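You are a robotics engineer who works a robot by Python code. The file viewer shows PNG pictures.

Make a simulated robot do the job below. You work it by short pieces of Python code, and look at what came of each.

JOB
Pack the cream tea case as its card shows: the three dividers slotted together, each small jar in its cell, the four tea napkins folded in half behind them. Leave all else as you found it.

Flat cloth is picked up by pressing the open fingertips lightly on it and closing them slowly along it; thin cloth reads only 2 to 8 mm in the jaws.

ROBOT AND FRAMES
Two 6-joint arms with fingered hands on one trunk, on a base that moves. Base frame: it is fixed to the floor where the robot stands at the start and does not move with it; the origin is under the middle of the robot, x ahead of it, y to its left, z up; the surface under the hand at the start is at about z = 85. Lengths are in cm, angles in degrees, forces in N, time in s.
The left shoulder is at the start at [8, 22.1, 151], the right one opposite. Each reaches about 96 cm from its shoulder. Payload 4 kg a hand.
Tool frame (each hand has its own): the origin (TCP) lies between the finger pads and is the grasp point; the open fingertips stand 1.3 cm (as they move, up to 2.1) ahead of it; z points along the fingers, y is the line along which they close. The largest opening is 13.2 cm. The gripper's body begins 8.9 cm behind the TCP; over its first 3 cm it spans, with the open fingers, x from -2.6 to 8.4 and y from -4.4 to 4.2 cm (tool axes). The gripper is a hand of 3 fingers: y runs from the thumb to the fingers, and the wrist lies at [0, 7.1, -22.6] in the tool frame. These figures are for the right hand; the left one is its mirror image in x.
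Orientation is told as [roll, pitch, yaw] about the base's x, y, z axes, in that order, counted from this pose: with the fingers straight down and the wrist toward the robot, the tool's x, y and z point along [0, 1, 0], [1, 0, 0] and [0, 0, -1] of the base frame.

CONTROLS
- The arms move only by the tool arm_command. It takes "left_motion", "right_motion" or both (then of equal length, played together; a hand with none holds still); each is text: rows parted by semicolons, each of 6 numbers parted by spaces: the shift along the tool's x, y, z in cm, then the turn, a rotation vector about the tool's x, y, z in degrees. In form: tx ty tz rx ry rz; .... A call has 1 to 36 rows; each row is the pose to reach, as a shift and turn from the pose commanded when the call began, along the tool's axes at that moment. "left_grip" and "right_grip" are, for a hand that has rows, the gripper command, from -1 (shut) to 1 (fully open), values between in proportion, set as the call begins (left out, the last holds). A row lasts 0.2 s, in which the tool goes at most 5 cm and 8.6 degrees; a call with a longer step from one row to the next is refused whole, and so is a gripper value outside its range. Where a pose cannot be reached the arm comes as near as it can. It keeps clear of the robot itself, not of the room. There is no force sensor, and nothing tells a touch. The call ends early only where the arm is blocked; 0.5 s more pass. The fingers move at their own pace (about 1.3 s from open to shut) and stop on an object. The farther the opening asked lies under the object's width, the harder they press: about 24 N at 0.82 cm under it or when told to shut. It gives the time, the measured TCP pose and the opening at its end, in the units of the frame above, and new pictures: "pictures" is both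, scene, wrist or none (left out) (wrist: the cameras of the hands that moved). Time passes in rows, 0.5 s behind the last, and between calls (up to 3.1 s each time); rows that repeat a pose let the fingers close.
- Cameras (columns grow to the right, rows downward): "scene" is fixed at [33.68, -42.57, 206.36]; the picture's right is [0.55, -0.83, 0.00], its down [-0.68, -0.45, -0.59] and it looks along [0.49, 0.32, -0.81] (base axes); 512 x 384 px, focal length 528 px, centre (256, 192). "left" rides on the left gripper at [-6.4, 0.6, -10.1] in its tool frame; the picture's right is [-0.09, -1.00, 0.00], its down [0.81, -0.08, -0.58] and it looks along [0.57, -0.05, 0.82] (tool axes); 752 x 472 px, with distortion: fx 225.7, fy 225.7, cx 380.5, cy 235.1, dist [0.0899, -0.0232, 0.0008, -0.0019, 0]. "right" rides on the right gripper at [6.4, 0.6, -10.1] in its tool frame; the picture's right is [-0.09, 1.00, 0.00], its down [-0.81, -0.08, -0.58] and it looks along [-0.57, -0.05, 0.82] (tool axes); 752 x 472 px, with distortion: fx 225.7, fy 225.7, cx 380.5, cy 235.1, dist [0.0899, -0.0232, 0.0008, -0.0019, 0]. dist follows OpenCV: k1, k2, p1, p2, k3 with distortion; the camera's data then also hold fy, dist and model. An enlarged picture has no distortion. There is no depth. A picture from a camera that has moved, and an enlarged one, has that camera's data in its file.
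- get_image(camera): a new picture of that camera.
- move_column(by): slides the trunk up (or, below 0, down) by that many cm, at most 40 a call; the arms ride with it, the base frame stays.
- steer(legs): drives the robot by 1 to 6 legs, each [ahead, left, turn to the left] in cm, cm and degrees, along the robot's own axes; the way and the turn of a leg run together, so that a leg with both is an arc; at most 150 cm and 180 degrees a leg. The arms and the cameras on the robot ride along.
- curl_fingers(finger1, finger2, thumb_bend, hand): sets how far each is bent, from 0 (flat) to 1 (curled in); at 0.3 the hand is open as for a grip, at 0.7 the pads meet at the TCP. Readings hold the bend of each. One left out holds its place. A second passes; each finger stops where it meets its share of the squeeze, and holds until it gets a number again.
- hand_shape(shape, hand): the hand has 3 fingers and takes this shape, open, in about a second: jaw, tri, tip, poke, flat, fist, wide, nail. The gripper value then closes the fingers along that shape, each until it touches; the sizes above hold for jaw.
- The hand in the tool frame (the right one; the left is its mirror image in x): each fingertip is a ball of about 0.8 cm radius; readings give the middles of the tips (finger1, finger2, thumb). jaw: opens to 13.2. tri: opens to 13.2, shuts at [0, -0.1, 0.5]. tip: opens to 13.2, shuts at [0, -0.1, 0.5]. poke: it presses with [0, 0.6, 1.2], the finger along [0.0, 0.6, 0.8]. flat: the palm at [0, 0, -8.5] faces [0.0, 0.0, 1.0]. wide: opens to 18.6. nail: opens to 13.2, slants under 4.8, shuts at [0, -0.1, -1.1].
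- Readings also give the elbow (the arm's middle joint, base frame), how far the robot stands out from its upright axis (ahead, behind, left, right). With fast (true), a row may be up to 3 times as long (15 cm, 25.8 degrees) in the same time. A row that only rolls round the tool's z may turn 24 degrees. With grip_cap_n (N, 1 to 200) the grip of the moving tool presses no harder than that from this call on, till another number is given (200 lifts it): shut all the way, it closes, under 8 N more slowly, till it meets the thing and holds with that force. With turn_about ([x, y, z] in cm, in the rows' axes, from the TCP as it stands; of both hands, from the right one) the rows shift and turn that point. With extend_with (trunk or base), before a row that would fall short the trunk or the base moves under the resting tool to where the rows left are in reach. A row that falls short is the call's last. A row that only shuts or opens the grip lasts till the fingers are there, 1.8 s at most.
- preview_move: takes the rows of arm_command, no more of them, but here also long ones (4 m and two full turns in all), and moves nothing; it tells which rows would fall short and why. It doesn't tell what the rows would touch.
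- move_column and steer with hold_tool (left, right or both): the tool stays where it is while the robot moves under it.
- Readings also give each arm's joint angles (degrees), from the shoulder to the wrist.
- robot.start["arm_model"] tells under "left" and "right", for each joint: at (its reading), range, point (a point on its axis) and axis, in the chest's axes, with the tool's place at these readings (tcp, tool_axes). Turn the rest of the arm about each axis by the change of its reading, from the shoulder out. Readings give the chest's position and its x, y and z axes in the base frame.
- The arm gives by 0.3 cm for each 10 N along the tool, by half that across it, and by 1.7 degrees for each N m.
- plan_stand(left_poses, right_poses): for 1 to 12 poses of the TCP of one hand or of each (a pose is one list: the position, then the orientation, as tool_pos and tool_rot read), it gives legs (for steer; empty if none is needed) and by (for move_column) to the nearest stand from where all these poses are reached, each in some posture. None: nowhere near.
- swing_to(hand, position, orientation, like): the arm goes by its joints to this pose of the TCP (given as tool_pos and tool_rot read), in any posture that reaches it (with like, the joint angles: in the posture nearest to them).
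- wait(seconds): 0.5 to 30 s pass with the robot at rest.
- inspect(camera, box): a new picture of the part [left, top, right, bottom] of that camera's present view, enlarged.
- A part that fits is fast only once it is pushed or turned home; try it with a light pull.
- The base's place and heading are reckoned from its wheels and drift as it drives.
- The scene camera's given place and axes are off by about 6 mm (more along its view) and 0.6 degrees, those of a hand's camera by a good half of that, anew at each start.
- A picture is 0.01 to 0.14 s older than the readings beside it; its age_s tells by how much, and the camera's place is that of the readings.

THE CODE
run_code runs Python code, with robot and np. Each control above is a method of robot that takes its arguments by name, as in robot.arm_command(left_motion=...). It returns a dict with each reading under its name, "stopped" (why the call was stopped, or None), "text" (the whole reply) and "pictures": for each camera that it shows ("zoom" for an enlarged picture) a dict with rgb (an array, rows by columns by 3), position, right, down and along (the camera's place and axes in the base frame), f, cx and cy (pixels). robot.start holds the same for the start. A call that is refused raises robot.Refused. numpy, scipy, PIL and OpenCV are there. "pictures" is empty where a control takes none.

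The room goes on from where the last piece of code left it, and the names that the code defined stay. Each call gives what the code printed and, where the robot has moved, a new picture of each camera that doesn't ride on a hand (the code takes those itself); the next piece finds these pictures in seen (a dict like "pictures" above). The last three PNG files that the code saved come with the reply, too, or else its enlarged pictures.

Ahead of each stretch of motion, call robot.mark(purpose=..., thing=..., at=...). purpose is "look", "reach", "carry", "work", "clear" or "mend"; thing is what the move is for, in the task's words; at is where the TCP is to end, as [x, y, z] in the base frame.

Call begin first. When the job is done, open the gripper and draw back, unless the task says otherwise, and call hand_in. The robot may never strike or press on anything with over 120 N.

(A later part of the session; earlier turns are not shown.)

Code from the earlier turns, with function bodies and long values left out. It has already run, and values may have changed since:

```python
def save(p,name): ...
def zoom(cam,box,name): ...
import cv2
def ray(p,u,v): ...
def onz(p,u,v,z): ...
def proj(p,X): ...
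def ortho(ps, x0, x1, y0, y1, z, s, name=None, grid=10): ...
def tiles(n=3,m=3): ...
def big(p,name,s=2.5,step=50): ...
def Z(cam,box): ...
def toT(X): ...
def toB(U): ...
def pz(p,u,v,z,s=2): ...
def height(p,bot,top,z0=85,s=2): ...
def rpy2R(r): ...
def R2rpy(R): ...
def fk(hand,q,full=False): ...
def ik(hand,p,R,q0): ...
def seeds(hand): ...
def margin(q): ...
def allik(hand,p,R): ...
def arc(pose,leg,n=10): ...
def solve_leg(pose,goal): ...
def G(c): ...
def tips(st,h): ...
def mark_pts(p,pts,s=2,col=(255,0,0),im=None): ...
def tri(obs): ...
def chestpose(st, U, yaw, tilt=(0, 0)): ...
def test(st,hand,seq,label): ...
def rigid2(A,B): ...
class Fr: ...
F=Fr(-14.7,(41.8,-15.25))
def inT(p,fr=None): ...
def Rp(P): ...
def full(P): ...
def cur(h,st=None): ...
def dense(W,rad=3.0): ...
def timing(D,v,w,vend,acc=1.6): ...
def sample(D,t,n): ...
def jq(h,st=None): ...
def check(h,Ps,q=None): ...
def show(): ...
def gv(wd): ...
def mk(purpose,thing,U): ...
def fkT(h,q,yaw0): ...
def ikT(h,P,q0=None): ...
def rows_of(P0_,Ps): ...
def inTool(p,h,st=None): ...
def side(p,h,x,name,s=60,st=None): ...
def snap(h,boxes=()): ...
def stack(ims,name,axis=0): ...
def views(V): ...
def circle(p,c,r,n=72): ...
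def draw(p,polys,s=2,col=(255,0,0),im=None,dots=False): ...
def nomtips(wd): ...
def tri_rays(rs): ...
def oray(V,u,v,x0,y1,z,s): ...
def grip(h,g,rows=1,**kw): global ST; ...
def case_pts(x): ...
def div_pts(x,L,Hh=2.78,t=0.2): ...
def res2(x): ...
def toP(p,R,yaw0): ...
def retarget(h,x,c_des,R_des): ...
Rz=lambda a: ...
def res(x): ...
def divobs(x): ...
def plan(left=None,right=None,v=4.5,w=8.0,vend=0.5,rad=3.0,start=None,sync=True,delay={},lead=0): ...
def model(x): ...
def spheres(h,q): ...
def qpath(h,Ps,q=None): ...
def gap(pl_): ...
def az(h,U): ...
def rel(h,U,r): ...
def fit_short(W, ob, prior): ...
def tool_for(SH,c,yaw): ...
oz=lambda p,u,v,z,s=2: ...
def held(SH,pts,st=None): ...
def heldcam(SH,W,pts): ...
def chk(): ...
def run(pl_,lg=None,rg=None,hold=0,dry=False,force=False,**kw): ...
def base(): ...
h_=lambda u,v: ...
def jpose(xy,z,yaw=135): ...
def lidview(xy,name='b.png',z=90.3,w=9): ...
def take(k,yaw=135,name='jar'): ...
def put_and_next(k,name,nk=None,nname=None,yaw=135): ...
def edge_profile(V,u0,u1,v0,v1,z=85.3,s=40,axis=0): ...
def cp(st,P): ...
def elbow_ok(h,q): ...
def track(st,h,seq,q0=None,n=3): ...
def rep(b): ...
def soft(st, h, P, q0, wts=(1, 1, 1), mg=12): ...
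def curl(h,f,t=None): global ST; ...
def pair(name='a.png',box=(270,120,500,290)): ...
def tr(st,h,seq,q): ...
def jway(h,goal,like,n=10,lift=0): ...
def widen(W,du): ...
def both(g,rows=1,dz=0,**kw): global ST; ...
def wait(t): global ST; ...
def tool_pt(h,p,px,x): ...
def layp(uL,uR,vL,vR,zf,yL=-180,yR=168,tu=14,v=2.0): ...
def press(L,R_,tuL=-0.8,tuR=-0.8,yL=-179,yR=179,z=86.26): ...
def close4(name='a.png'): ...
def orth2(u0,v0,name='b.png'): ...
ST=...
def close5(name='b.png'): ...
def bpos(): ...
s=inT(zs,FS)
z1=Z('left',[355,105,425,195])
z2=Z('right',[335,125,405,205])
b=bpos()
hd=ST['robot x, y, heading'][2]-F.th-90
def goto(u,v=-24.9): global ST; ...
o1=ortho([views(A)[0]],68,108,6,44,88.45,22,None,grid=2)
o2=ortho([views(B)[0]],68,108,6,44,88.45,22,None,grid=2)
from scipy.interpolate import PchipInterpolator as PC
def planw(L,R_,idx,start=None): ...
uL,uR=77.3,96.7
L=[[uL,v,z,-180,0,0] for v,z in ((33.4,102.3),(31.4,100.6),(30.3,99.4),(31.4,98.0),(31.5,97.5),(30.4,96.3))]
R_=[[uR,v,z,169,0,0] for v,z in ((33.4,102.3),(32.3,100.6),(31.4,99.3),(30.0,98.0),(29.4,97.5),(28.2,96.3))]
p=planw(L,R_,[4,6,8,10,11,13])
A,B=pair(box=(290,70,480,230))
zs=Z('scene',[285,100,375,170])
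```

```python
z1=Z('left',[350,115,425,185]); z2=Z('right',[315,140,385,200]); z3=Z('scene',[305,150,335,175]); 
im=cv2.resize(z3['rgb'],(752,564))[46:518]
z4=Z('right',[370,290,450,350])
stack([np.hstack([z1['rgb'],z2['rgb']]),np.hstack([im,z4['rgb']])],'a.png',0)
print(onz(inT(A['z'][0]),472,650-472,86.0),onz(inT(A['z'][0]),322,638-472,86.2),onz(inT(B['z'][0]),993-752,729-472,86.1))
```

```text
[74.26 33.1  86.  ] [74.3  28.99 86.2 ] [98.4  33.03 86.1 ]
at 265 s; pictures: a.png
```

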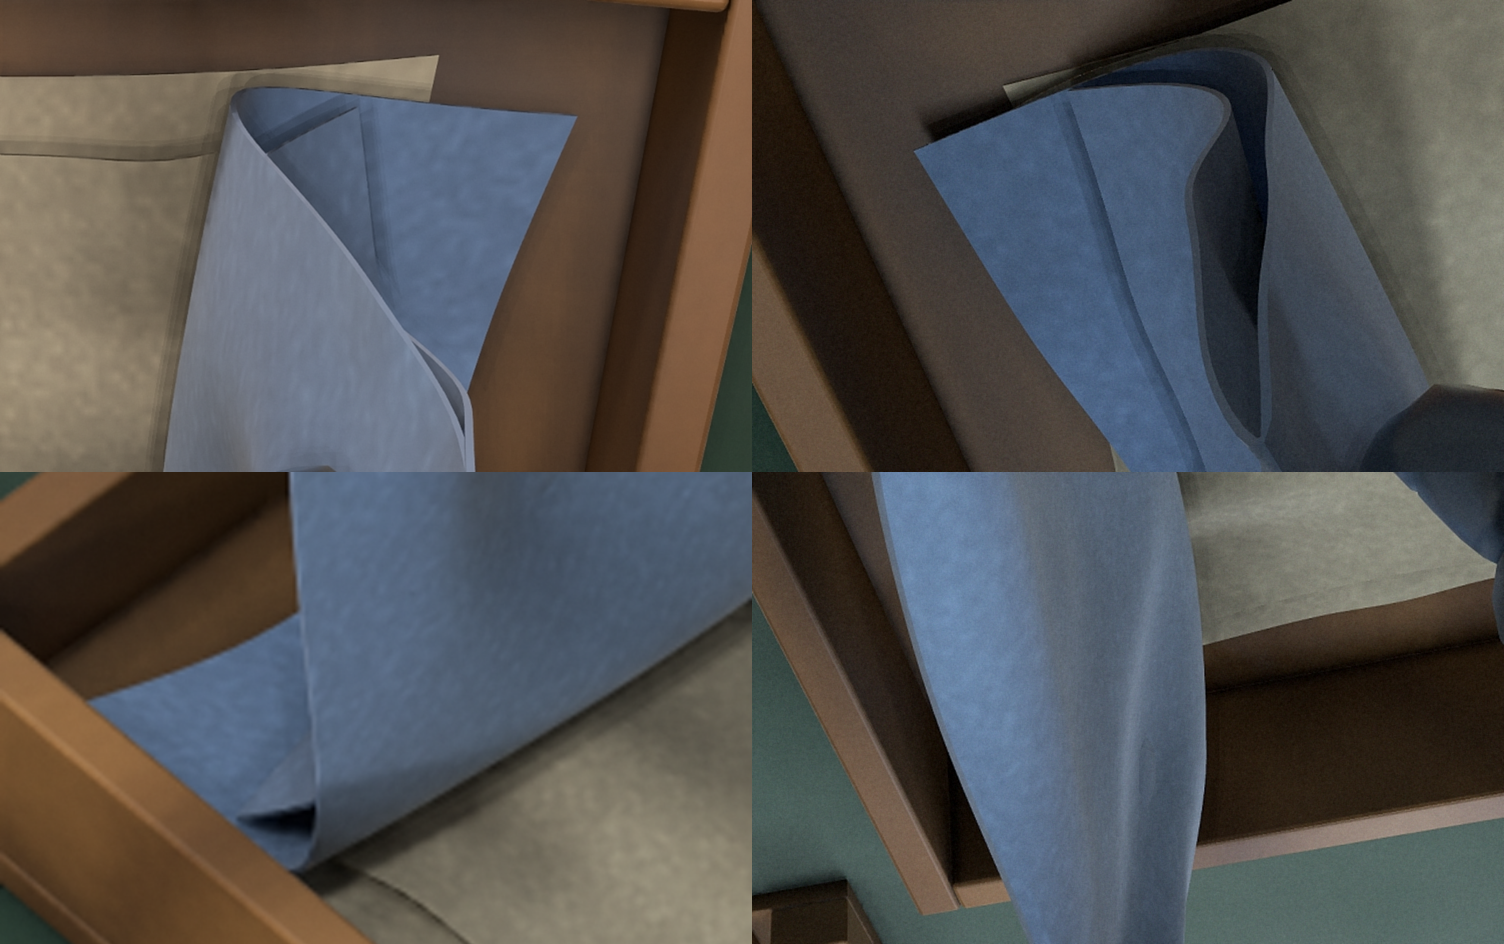

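```python
print(onz(inT(z1),576,116,85.9),onz(inT(z1),356,108,86.3)); print(onz(inT(z2),914-752,151,86.1),onz(inT(z2),1070-752,91,86.3))
```

```text
[74.29 33.1  85.9 ] [74.36 30.42 86.3 ]
[98.39 33.05 86.1 ] [98.56 31.09 86.3 ]
at 265 s; pictures: none, as the robot has not moved
```

```python
mk('mend','blue tea napkin',[uR,30.5,95.8])
L=[[uL,v,z,-180,0,0] for v,z in ((30.9,97.9),(32.8,98.1),(32.9,97.4),(32.3,96.6),(31.3,95.7))]
R_=[[uR,v,z,169,0,0] for v,z in ((29.4,97.9),(32.0,98.1),(32.2,97.4),(31.6,96.6),(30.6,95.7))]
p=planw(L,R_,[2,5,7,9,11]); run(p)
def hem(name='a.png'):
    z1=Z('left',[330,105,430,185]); z2=Z('right',[315,130,415,210]); stack([z1,z2],name,1); return inT(z1),inT(z2)
h1,h2=hem(); zs=Z('scene',[285,100,375,175]); big(zs,'b.png',2)
```

```text
t 267.4 stopped None | L [  77.34   31.24   95.66 -180.1    -0.1     0.1 ] 0.0 | R [ 96.7   30.6   95.64 168.8    0.41   0.02] 0.16
at 267 s; pictures: scene, a.png, b.png
```

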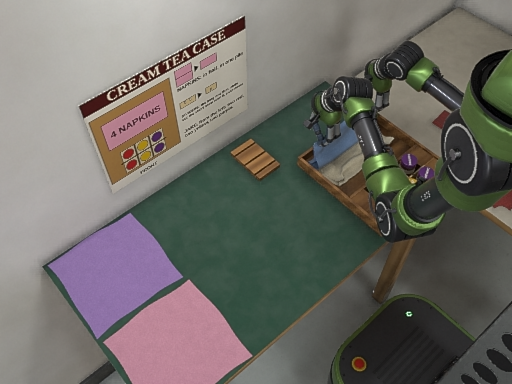

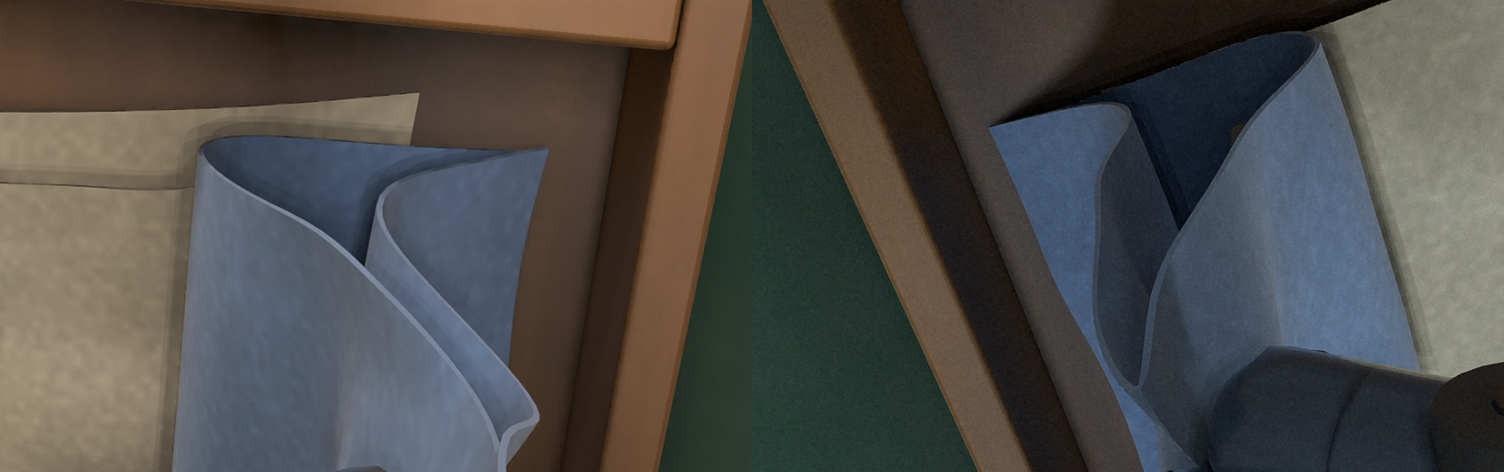

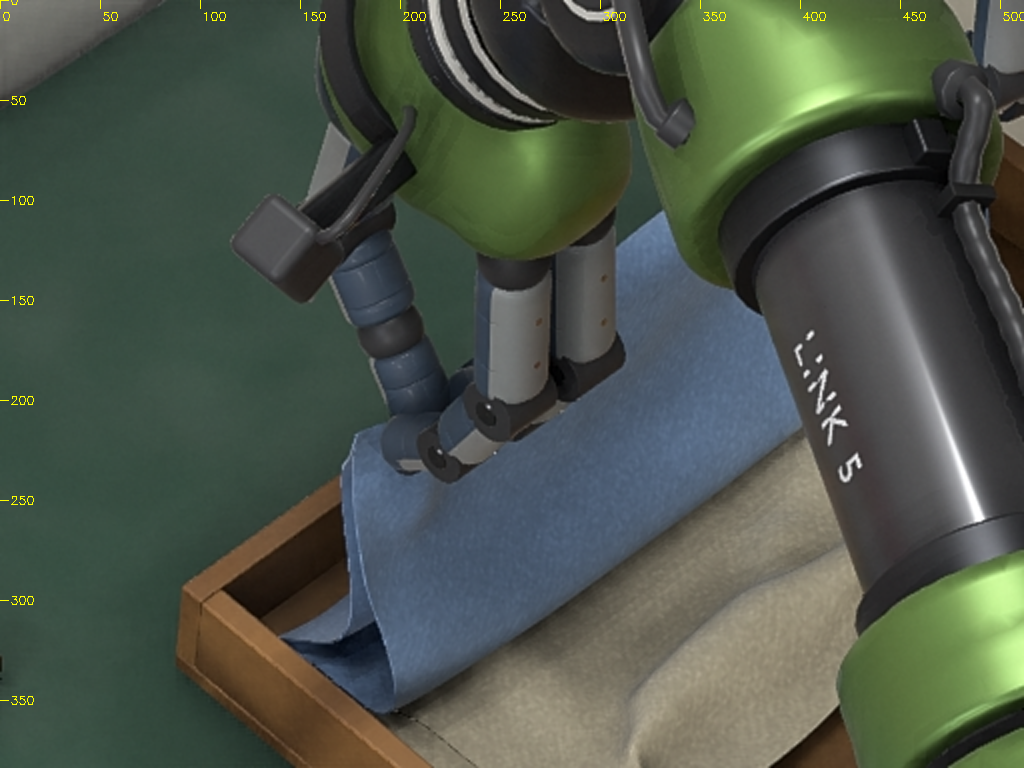

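```python
mk('carry','blue tea napkin',[uR,23.4,88.2])
W=((28.0,93.0,2),(25.3,90.2,5),(23.4,88.2,6))
p=planw([[uL,v,z,-180,t,0] for v,z,t in W],[[uR,v,z,169,t,0] for v,z,t in W],[4,7,10]); run(p)
A,B=pair(box=(230,60,520,290))
o1=ortho([views(A)[0]],70,104,12,38,86.2,26,None,grid=2); o2=ortho([views(B)[0]],70,104,12,38,86.2,26,None,grid=2)
stack([o1,o2],'b.png',1)
```

```text
t 269.9 stopped None | L [  77.37   23.39   88.16 -179.91    5.9    -0.19] 0.0 | R [ 96.7   23.42  88.24 168.86   6.    -0.06] 0.16
at 270 s; pictures: scene, a.png, b.png
```

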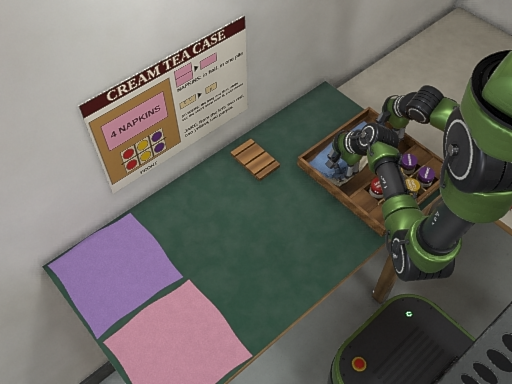

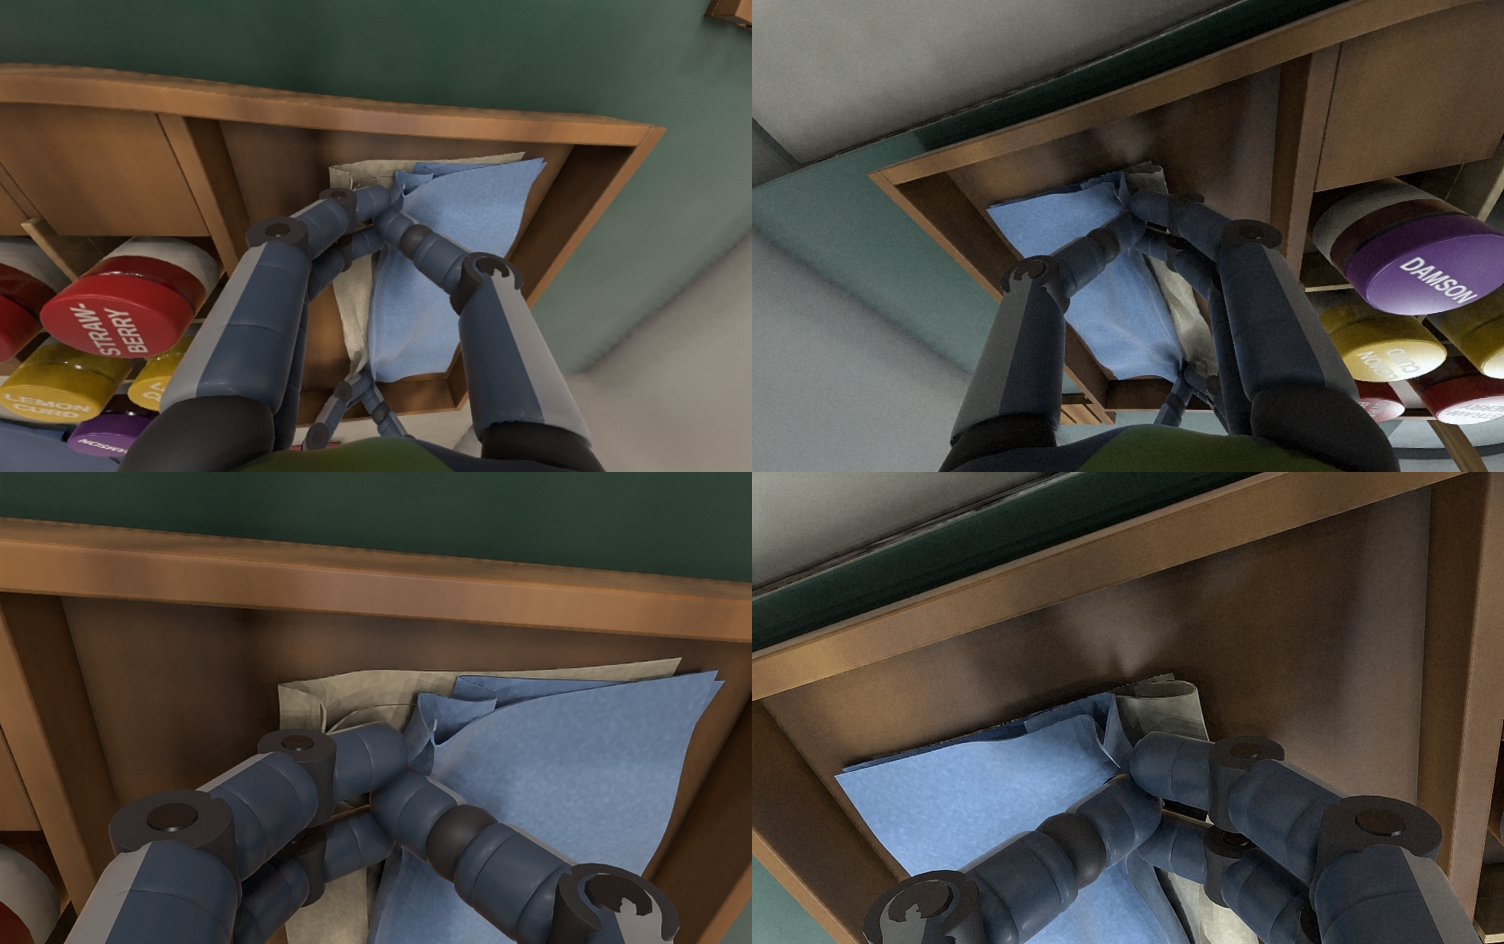

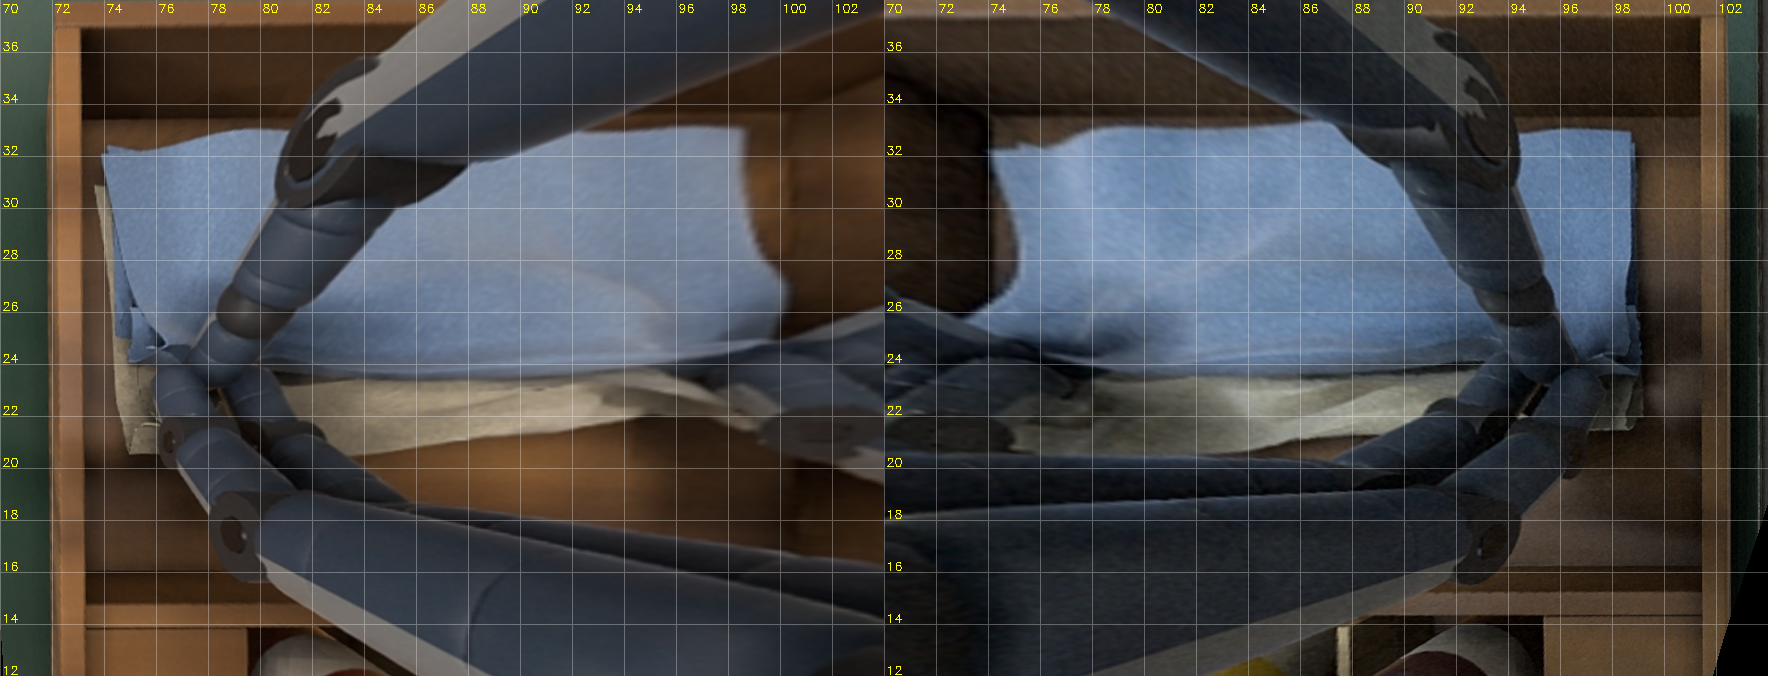

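```python
p=planw([[uL,21.7,88.0,-180,9,0]],[[uR,22.0,88.1,169,9,0]],[4]); run(p)
A,B=pair(box=(300,130,560,230))
o1=ortho([views(A)[0]],70,104,12,38,86.2,26,None,grid=2); o2=ortho([views(B)[0]],70,104,12,38,86.2,26,None,grid=2)
stack([o1,o2],'b.png',1)
```

```text
t 271.2 stopped None | L [  77.26   21.76   88.02 -179.9     9.2     0.02] 0.0 | R [ 96.71  21.94  88.13 168.92   8.75  -0.09] 0.16
at 271 s; pictures: scene, a.png, b.png
```

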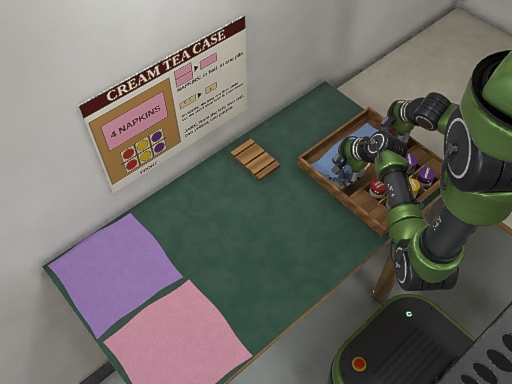

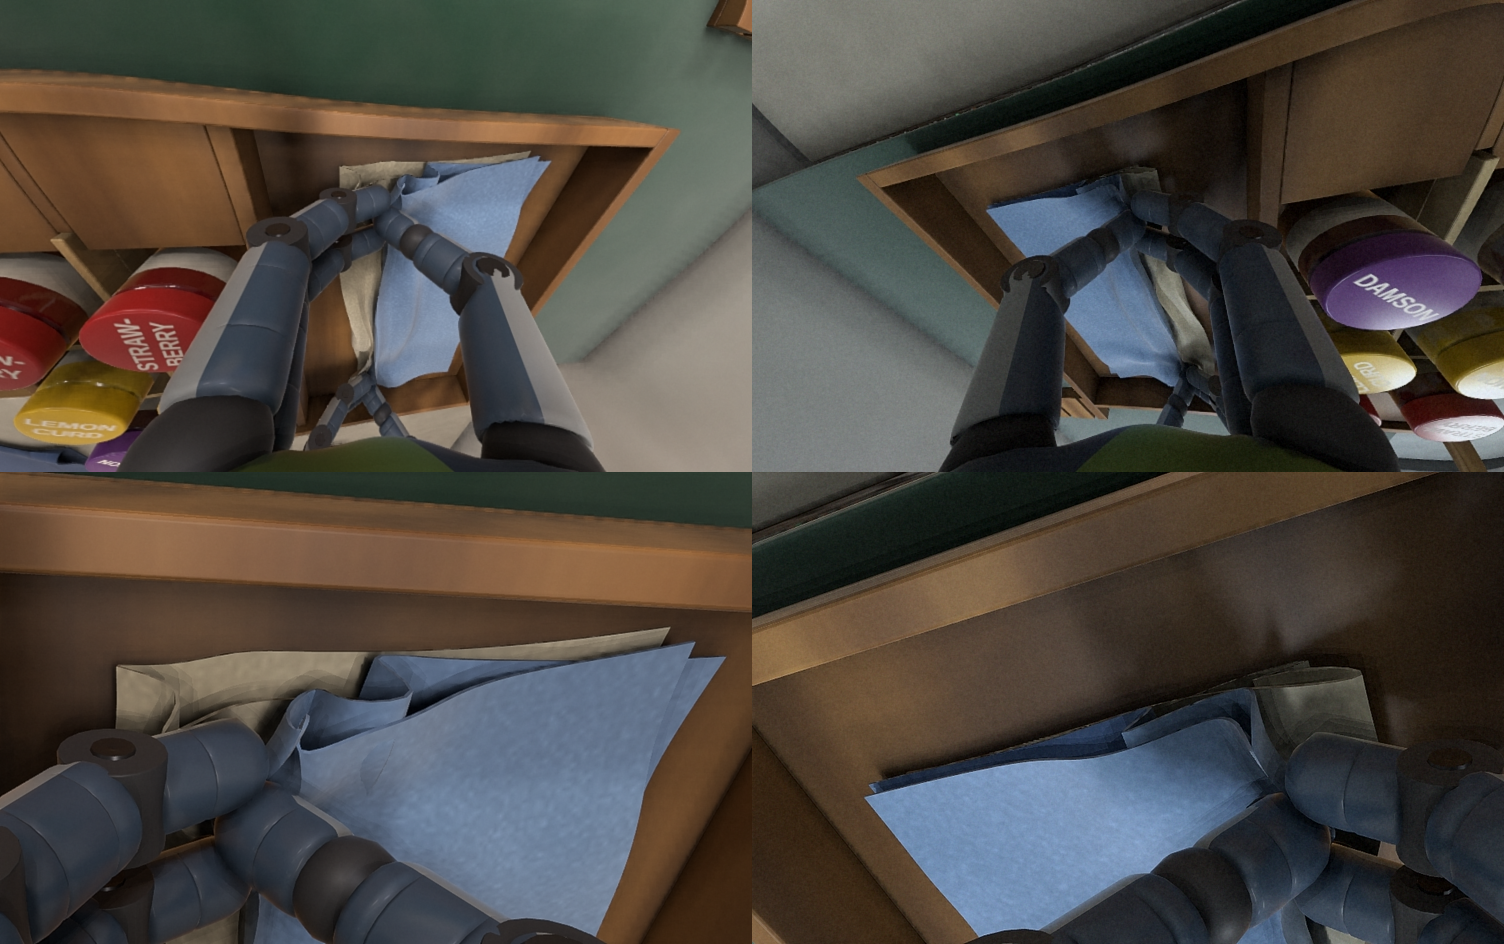

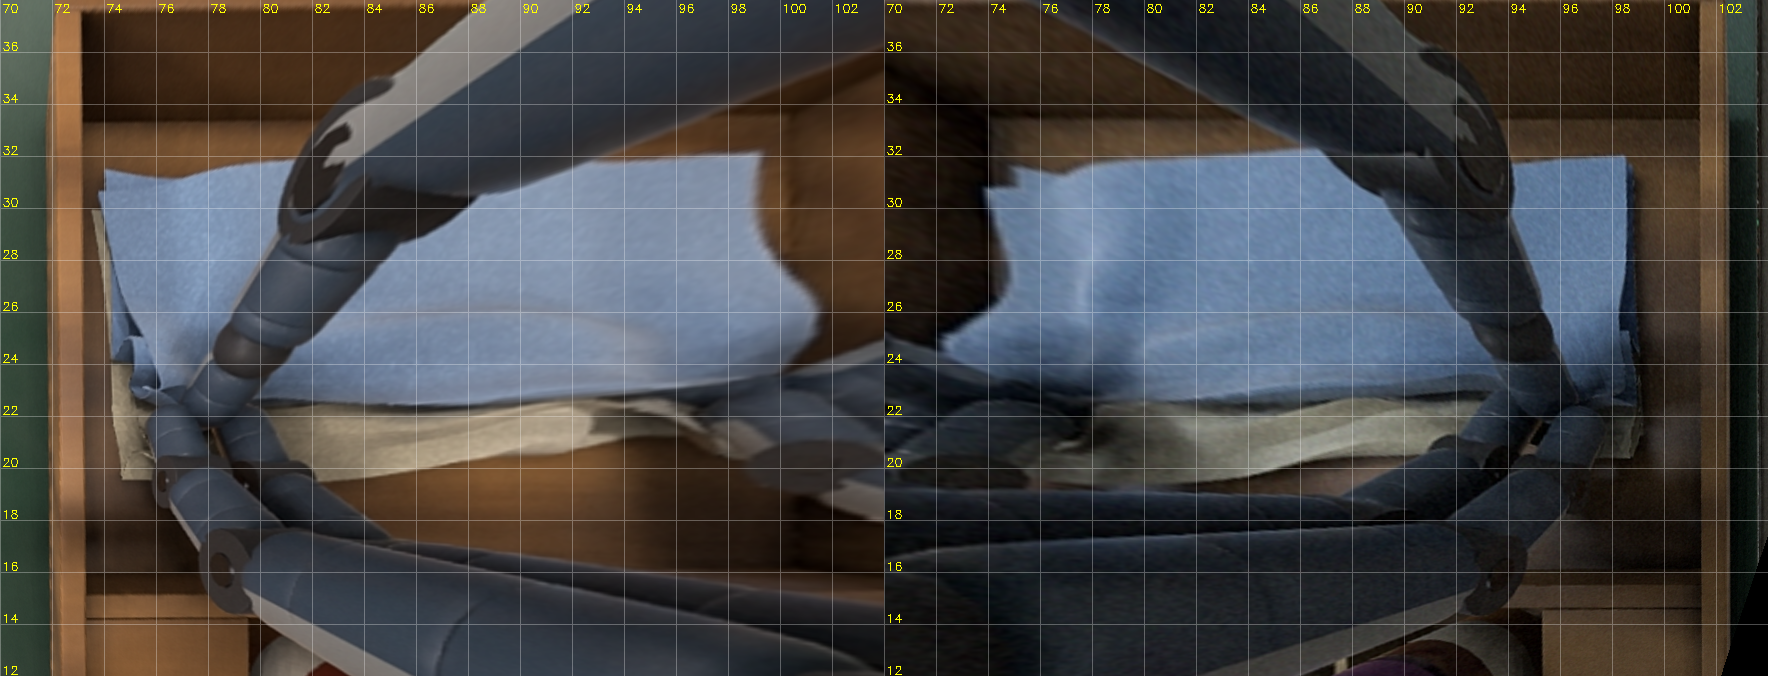

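```python
mk('mend','blue tea napkin',[uR,23.6,91.5])
p=planw([[uL,22.6,91.5,-180,3,0]],[[uR,23.6,91.5,169,3,0]],[5]); run(p)
A,B=pair(box=(290,110,530,230))
o1=ortho([views(A)[0]],70,104,12,38,86.2,26,None,grid=2); o2=ortho([views(B)[0]],70,104,12,38,86.2,26,None,grid=2)
stack([o1,o2],'b.png',1); zs=Z('scene',[300,125,375,190]); big(zs,'c.png',2)
```

```text
t 272.7 stopped None | L [  77.35   22.54   91.49 -179.91    3.     -0.19] 0.0 | R [ 96.68  23.64  91.48 169.12   3.16   0.  ] 0.16
at 273 s; pictures: scene, a.png, b.png, c.png
```

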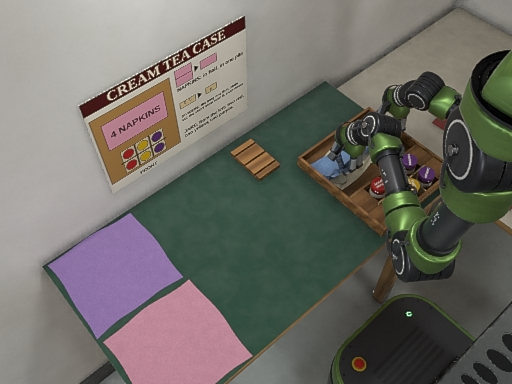

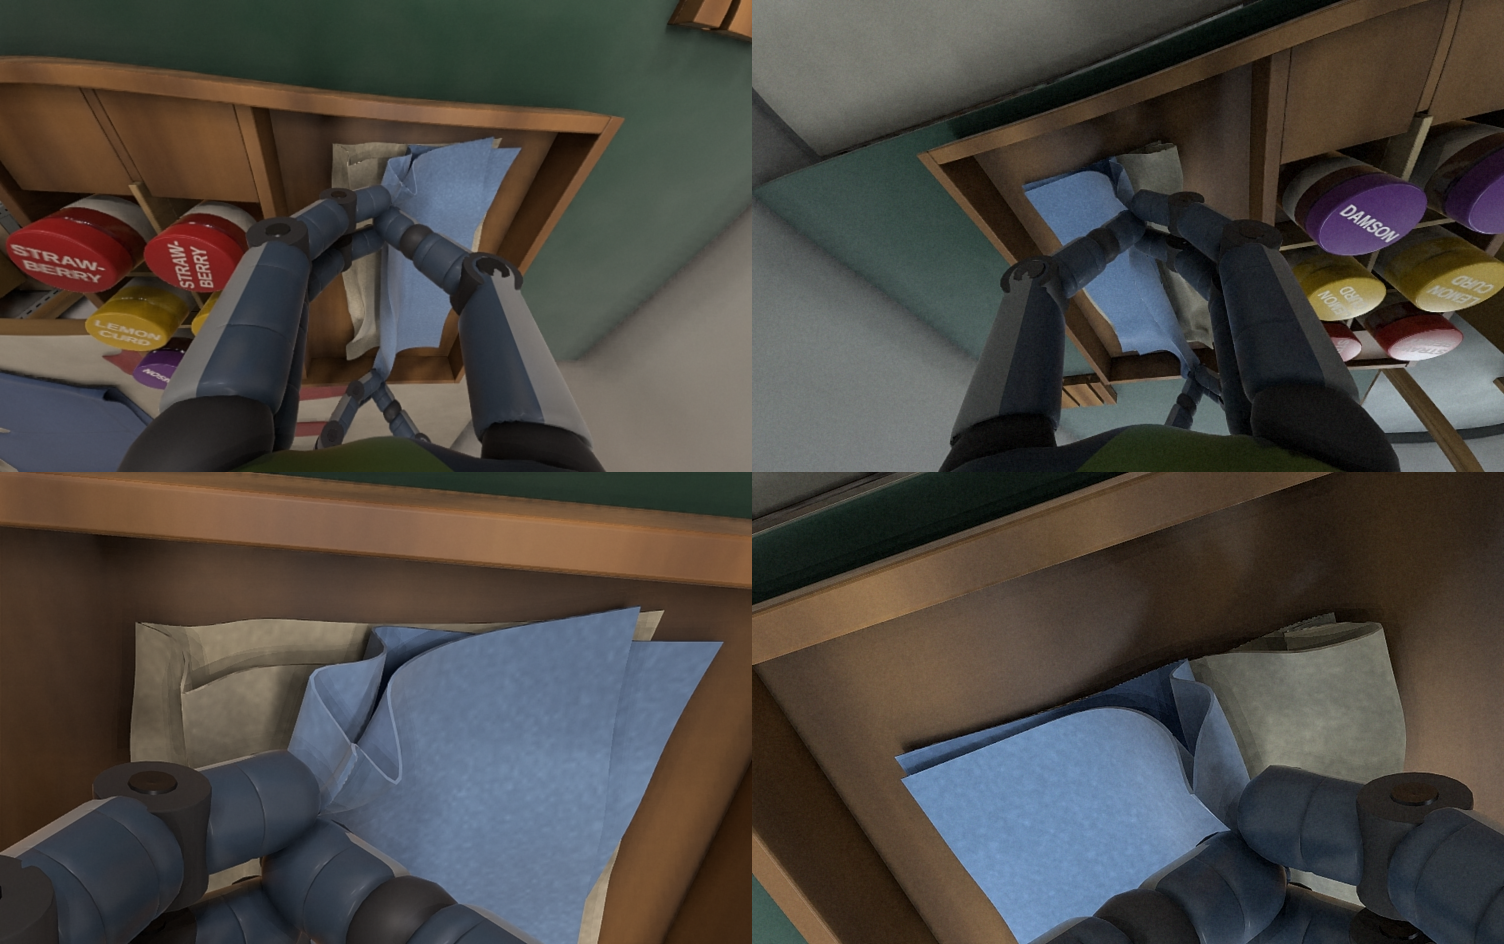

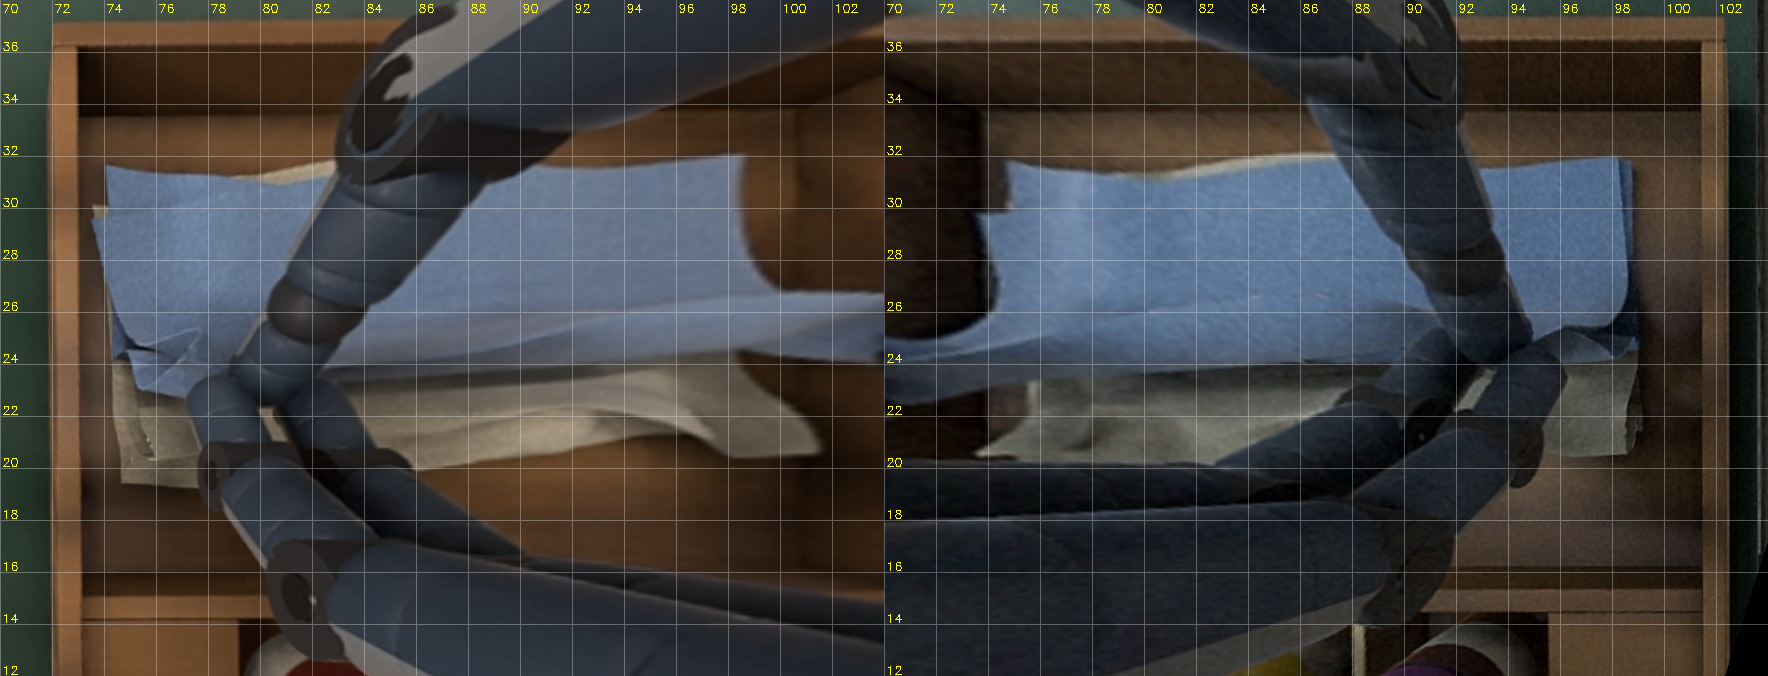

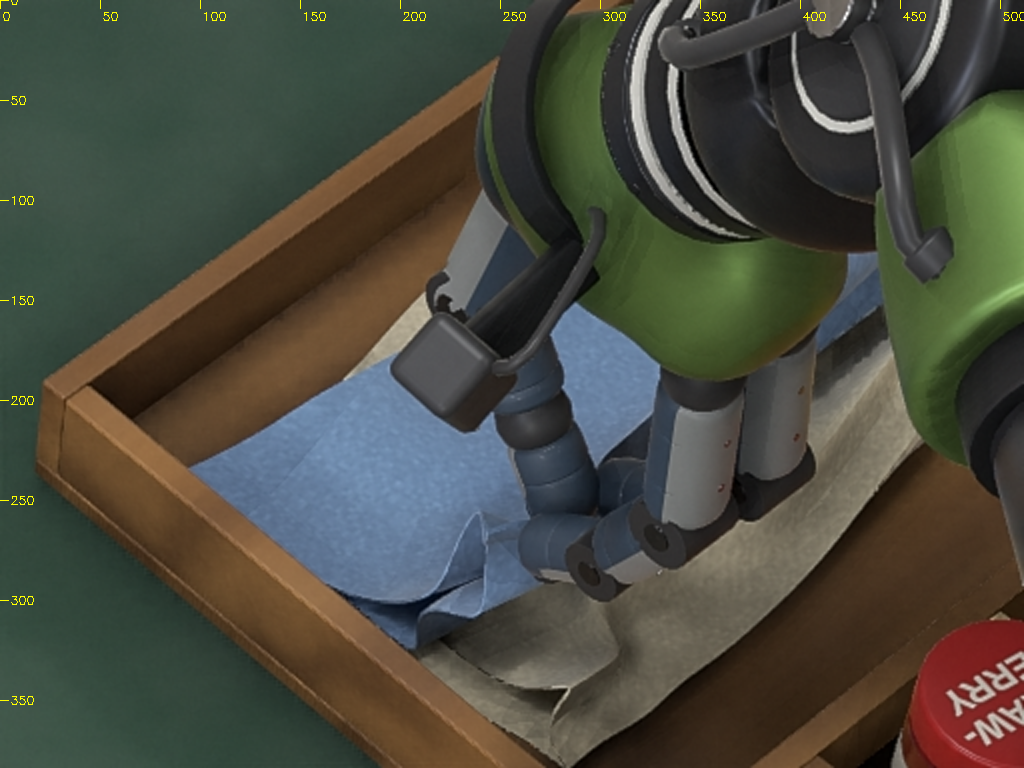

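```python
mk('carry','blue tea napkin',[uR,20.9,88.9])
p=planw([[uL,21.0,90.4,-180,2,0],[uL,20.5,88.5,-180,2,0]],[[uR,21.6,90.5,169,2,0],[uR,20.9,88.9,169,2,0]],[3,6]); run(p)
A,B=pair(box=(290,110,530,230))
o1=ortho([views(A)[0]],70,104,12,38,86.2,26,None,grid=2); o2=ortho([views(B)[0]],70,104,12,38,86.2,26,None,grid=2)
stack([o1,o2],'b.png',1); zs=Z('scene',[300,125,375,190]); big(zs,'c.png',2)
```

```text
t 274.4 stopped None | L [  77.31   20.54   88.49 -180.      2.2    -0.1 ] 0.0 | R [ 96.68  20.89  88.86 169.11   2.14  -0.  ] 0.16
at 275 s; pictures: scene, a.png, b.png, c.png
```

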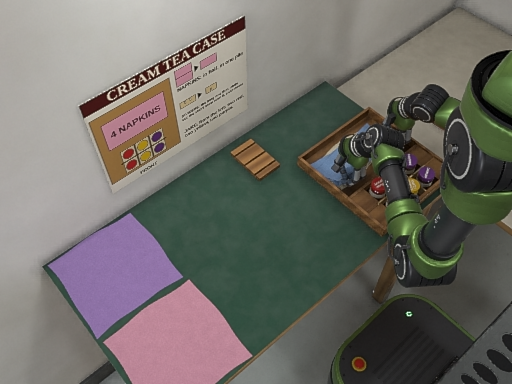

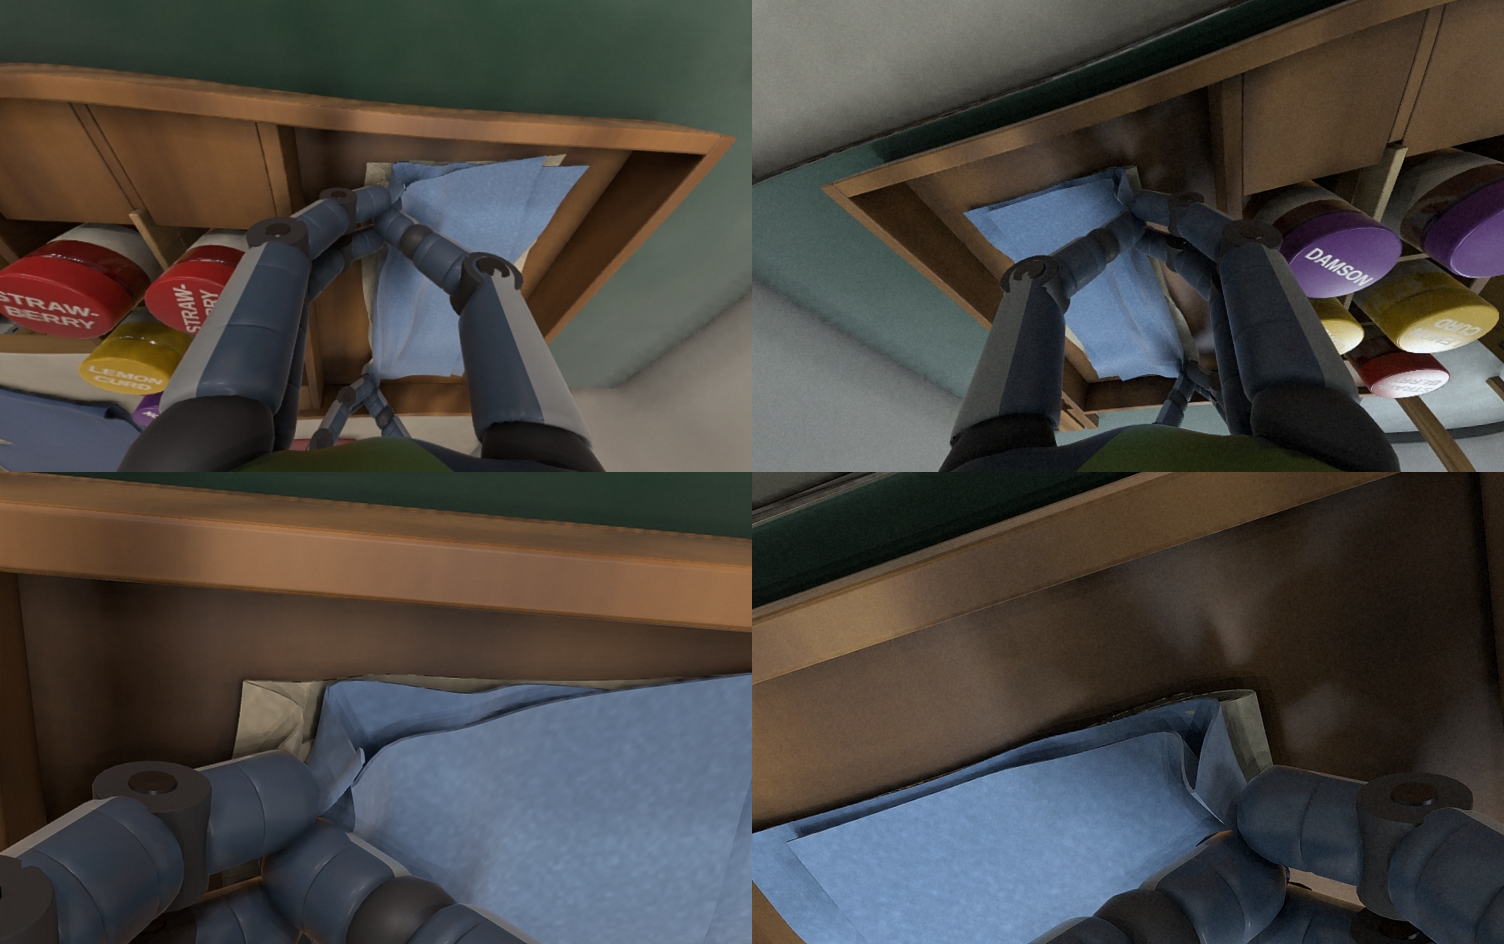

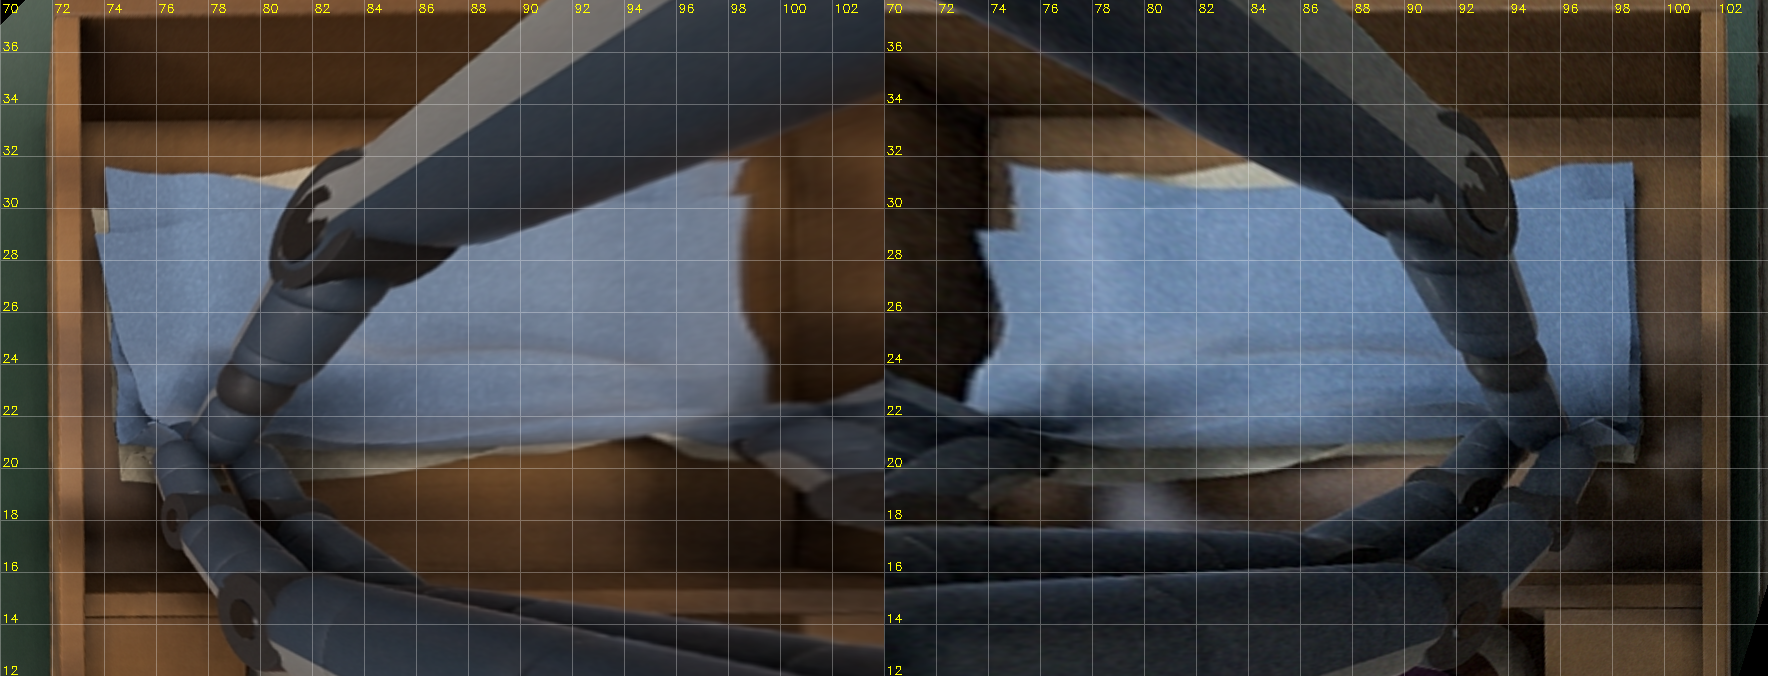

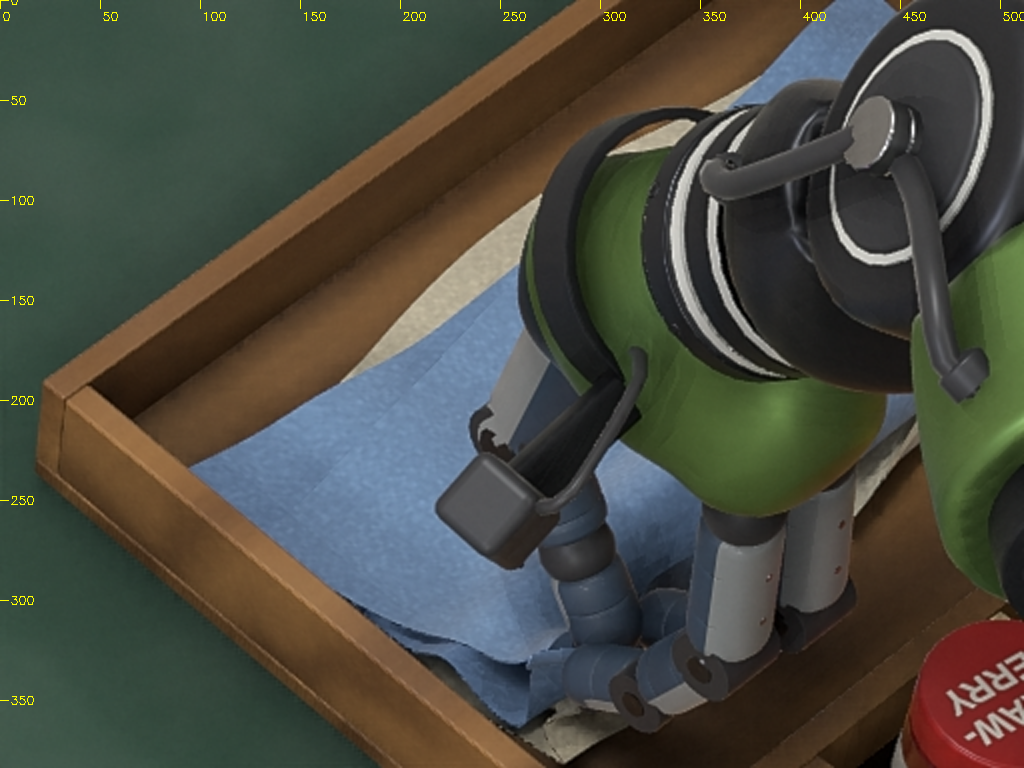

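```python
mk('clear','blue tea napkin',[uR,22.5,97])
p=planw([[uL,20.2,88.6,-180,2,0],[uL,19.8,89.4,-180,2,0],[uL,20.3,92.5,-180,1,0],[uL,22.5,97,-180,0,0]],[[uR,20.7,89.0,169,2,0],[uR,20.3,89.9,169,2,0],[uR,20.5,92.8,169,1,0],[uR,22.5,97,170,0,0]],[2,4,6,9])
run(p,lg=gv(2.4),rg=gv(2.4))
A,B=pair(box=(230,60,520,340))
o1=ortho([views(A)[0]],70,104,12,38,86.4,26,None,grid=2); o2=ortho([views(B)[0]],70,104,12,38,86.4,26,None,grid=2)
stack([o1,o2],'b.png',1); zs=Z('scene',[300,115,385,190]); big(zs,'c.png',2)
```

```text
t 277.3 stopped None | L [  77.23   22.56   97.02 -179.9    -0.1     0.1 ] 2.48 | R [ 96.73  22.51  97.05 169.7   -0.28   0.15] 2.44
at 277 s; pictures: scene, a.png, b.png, c.png
```

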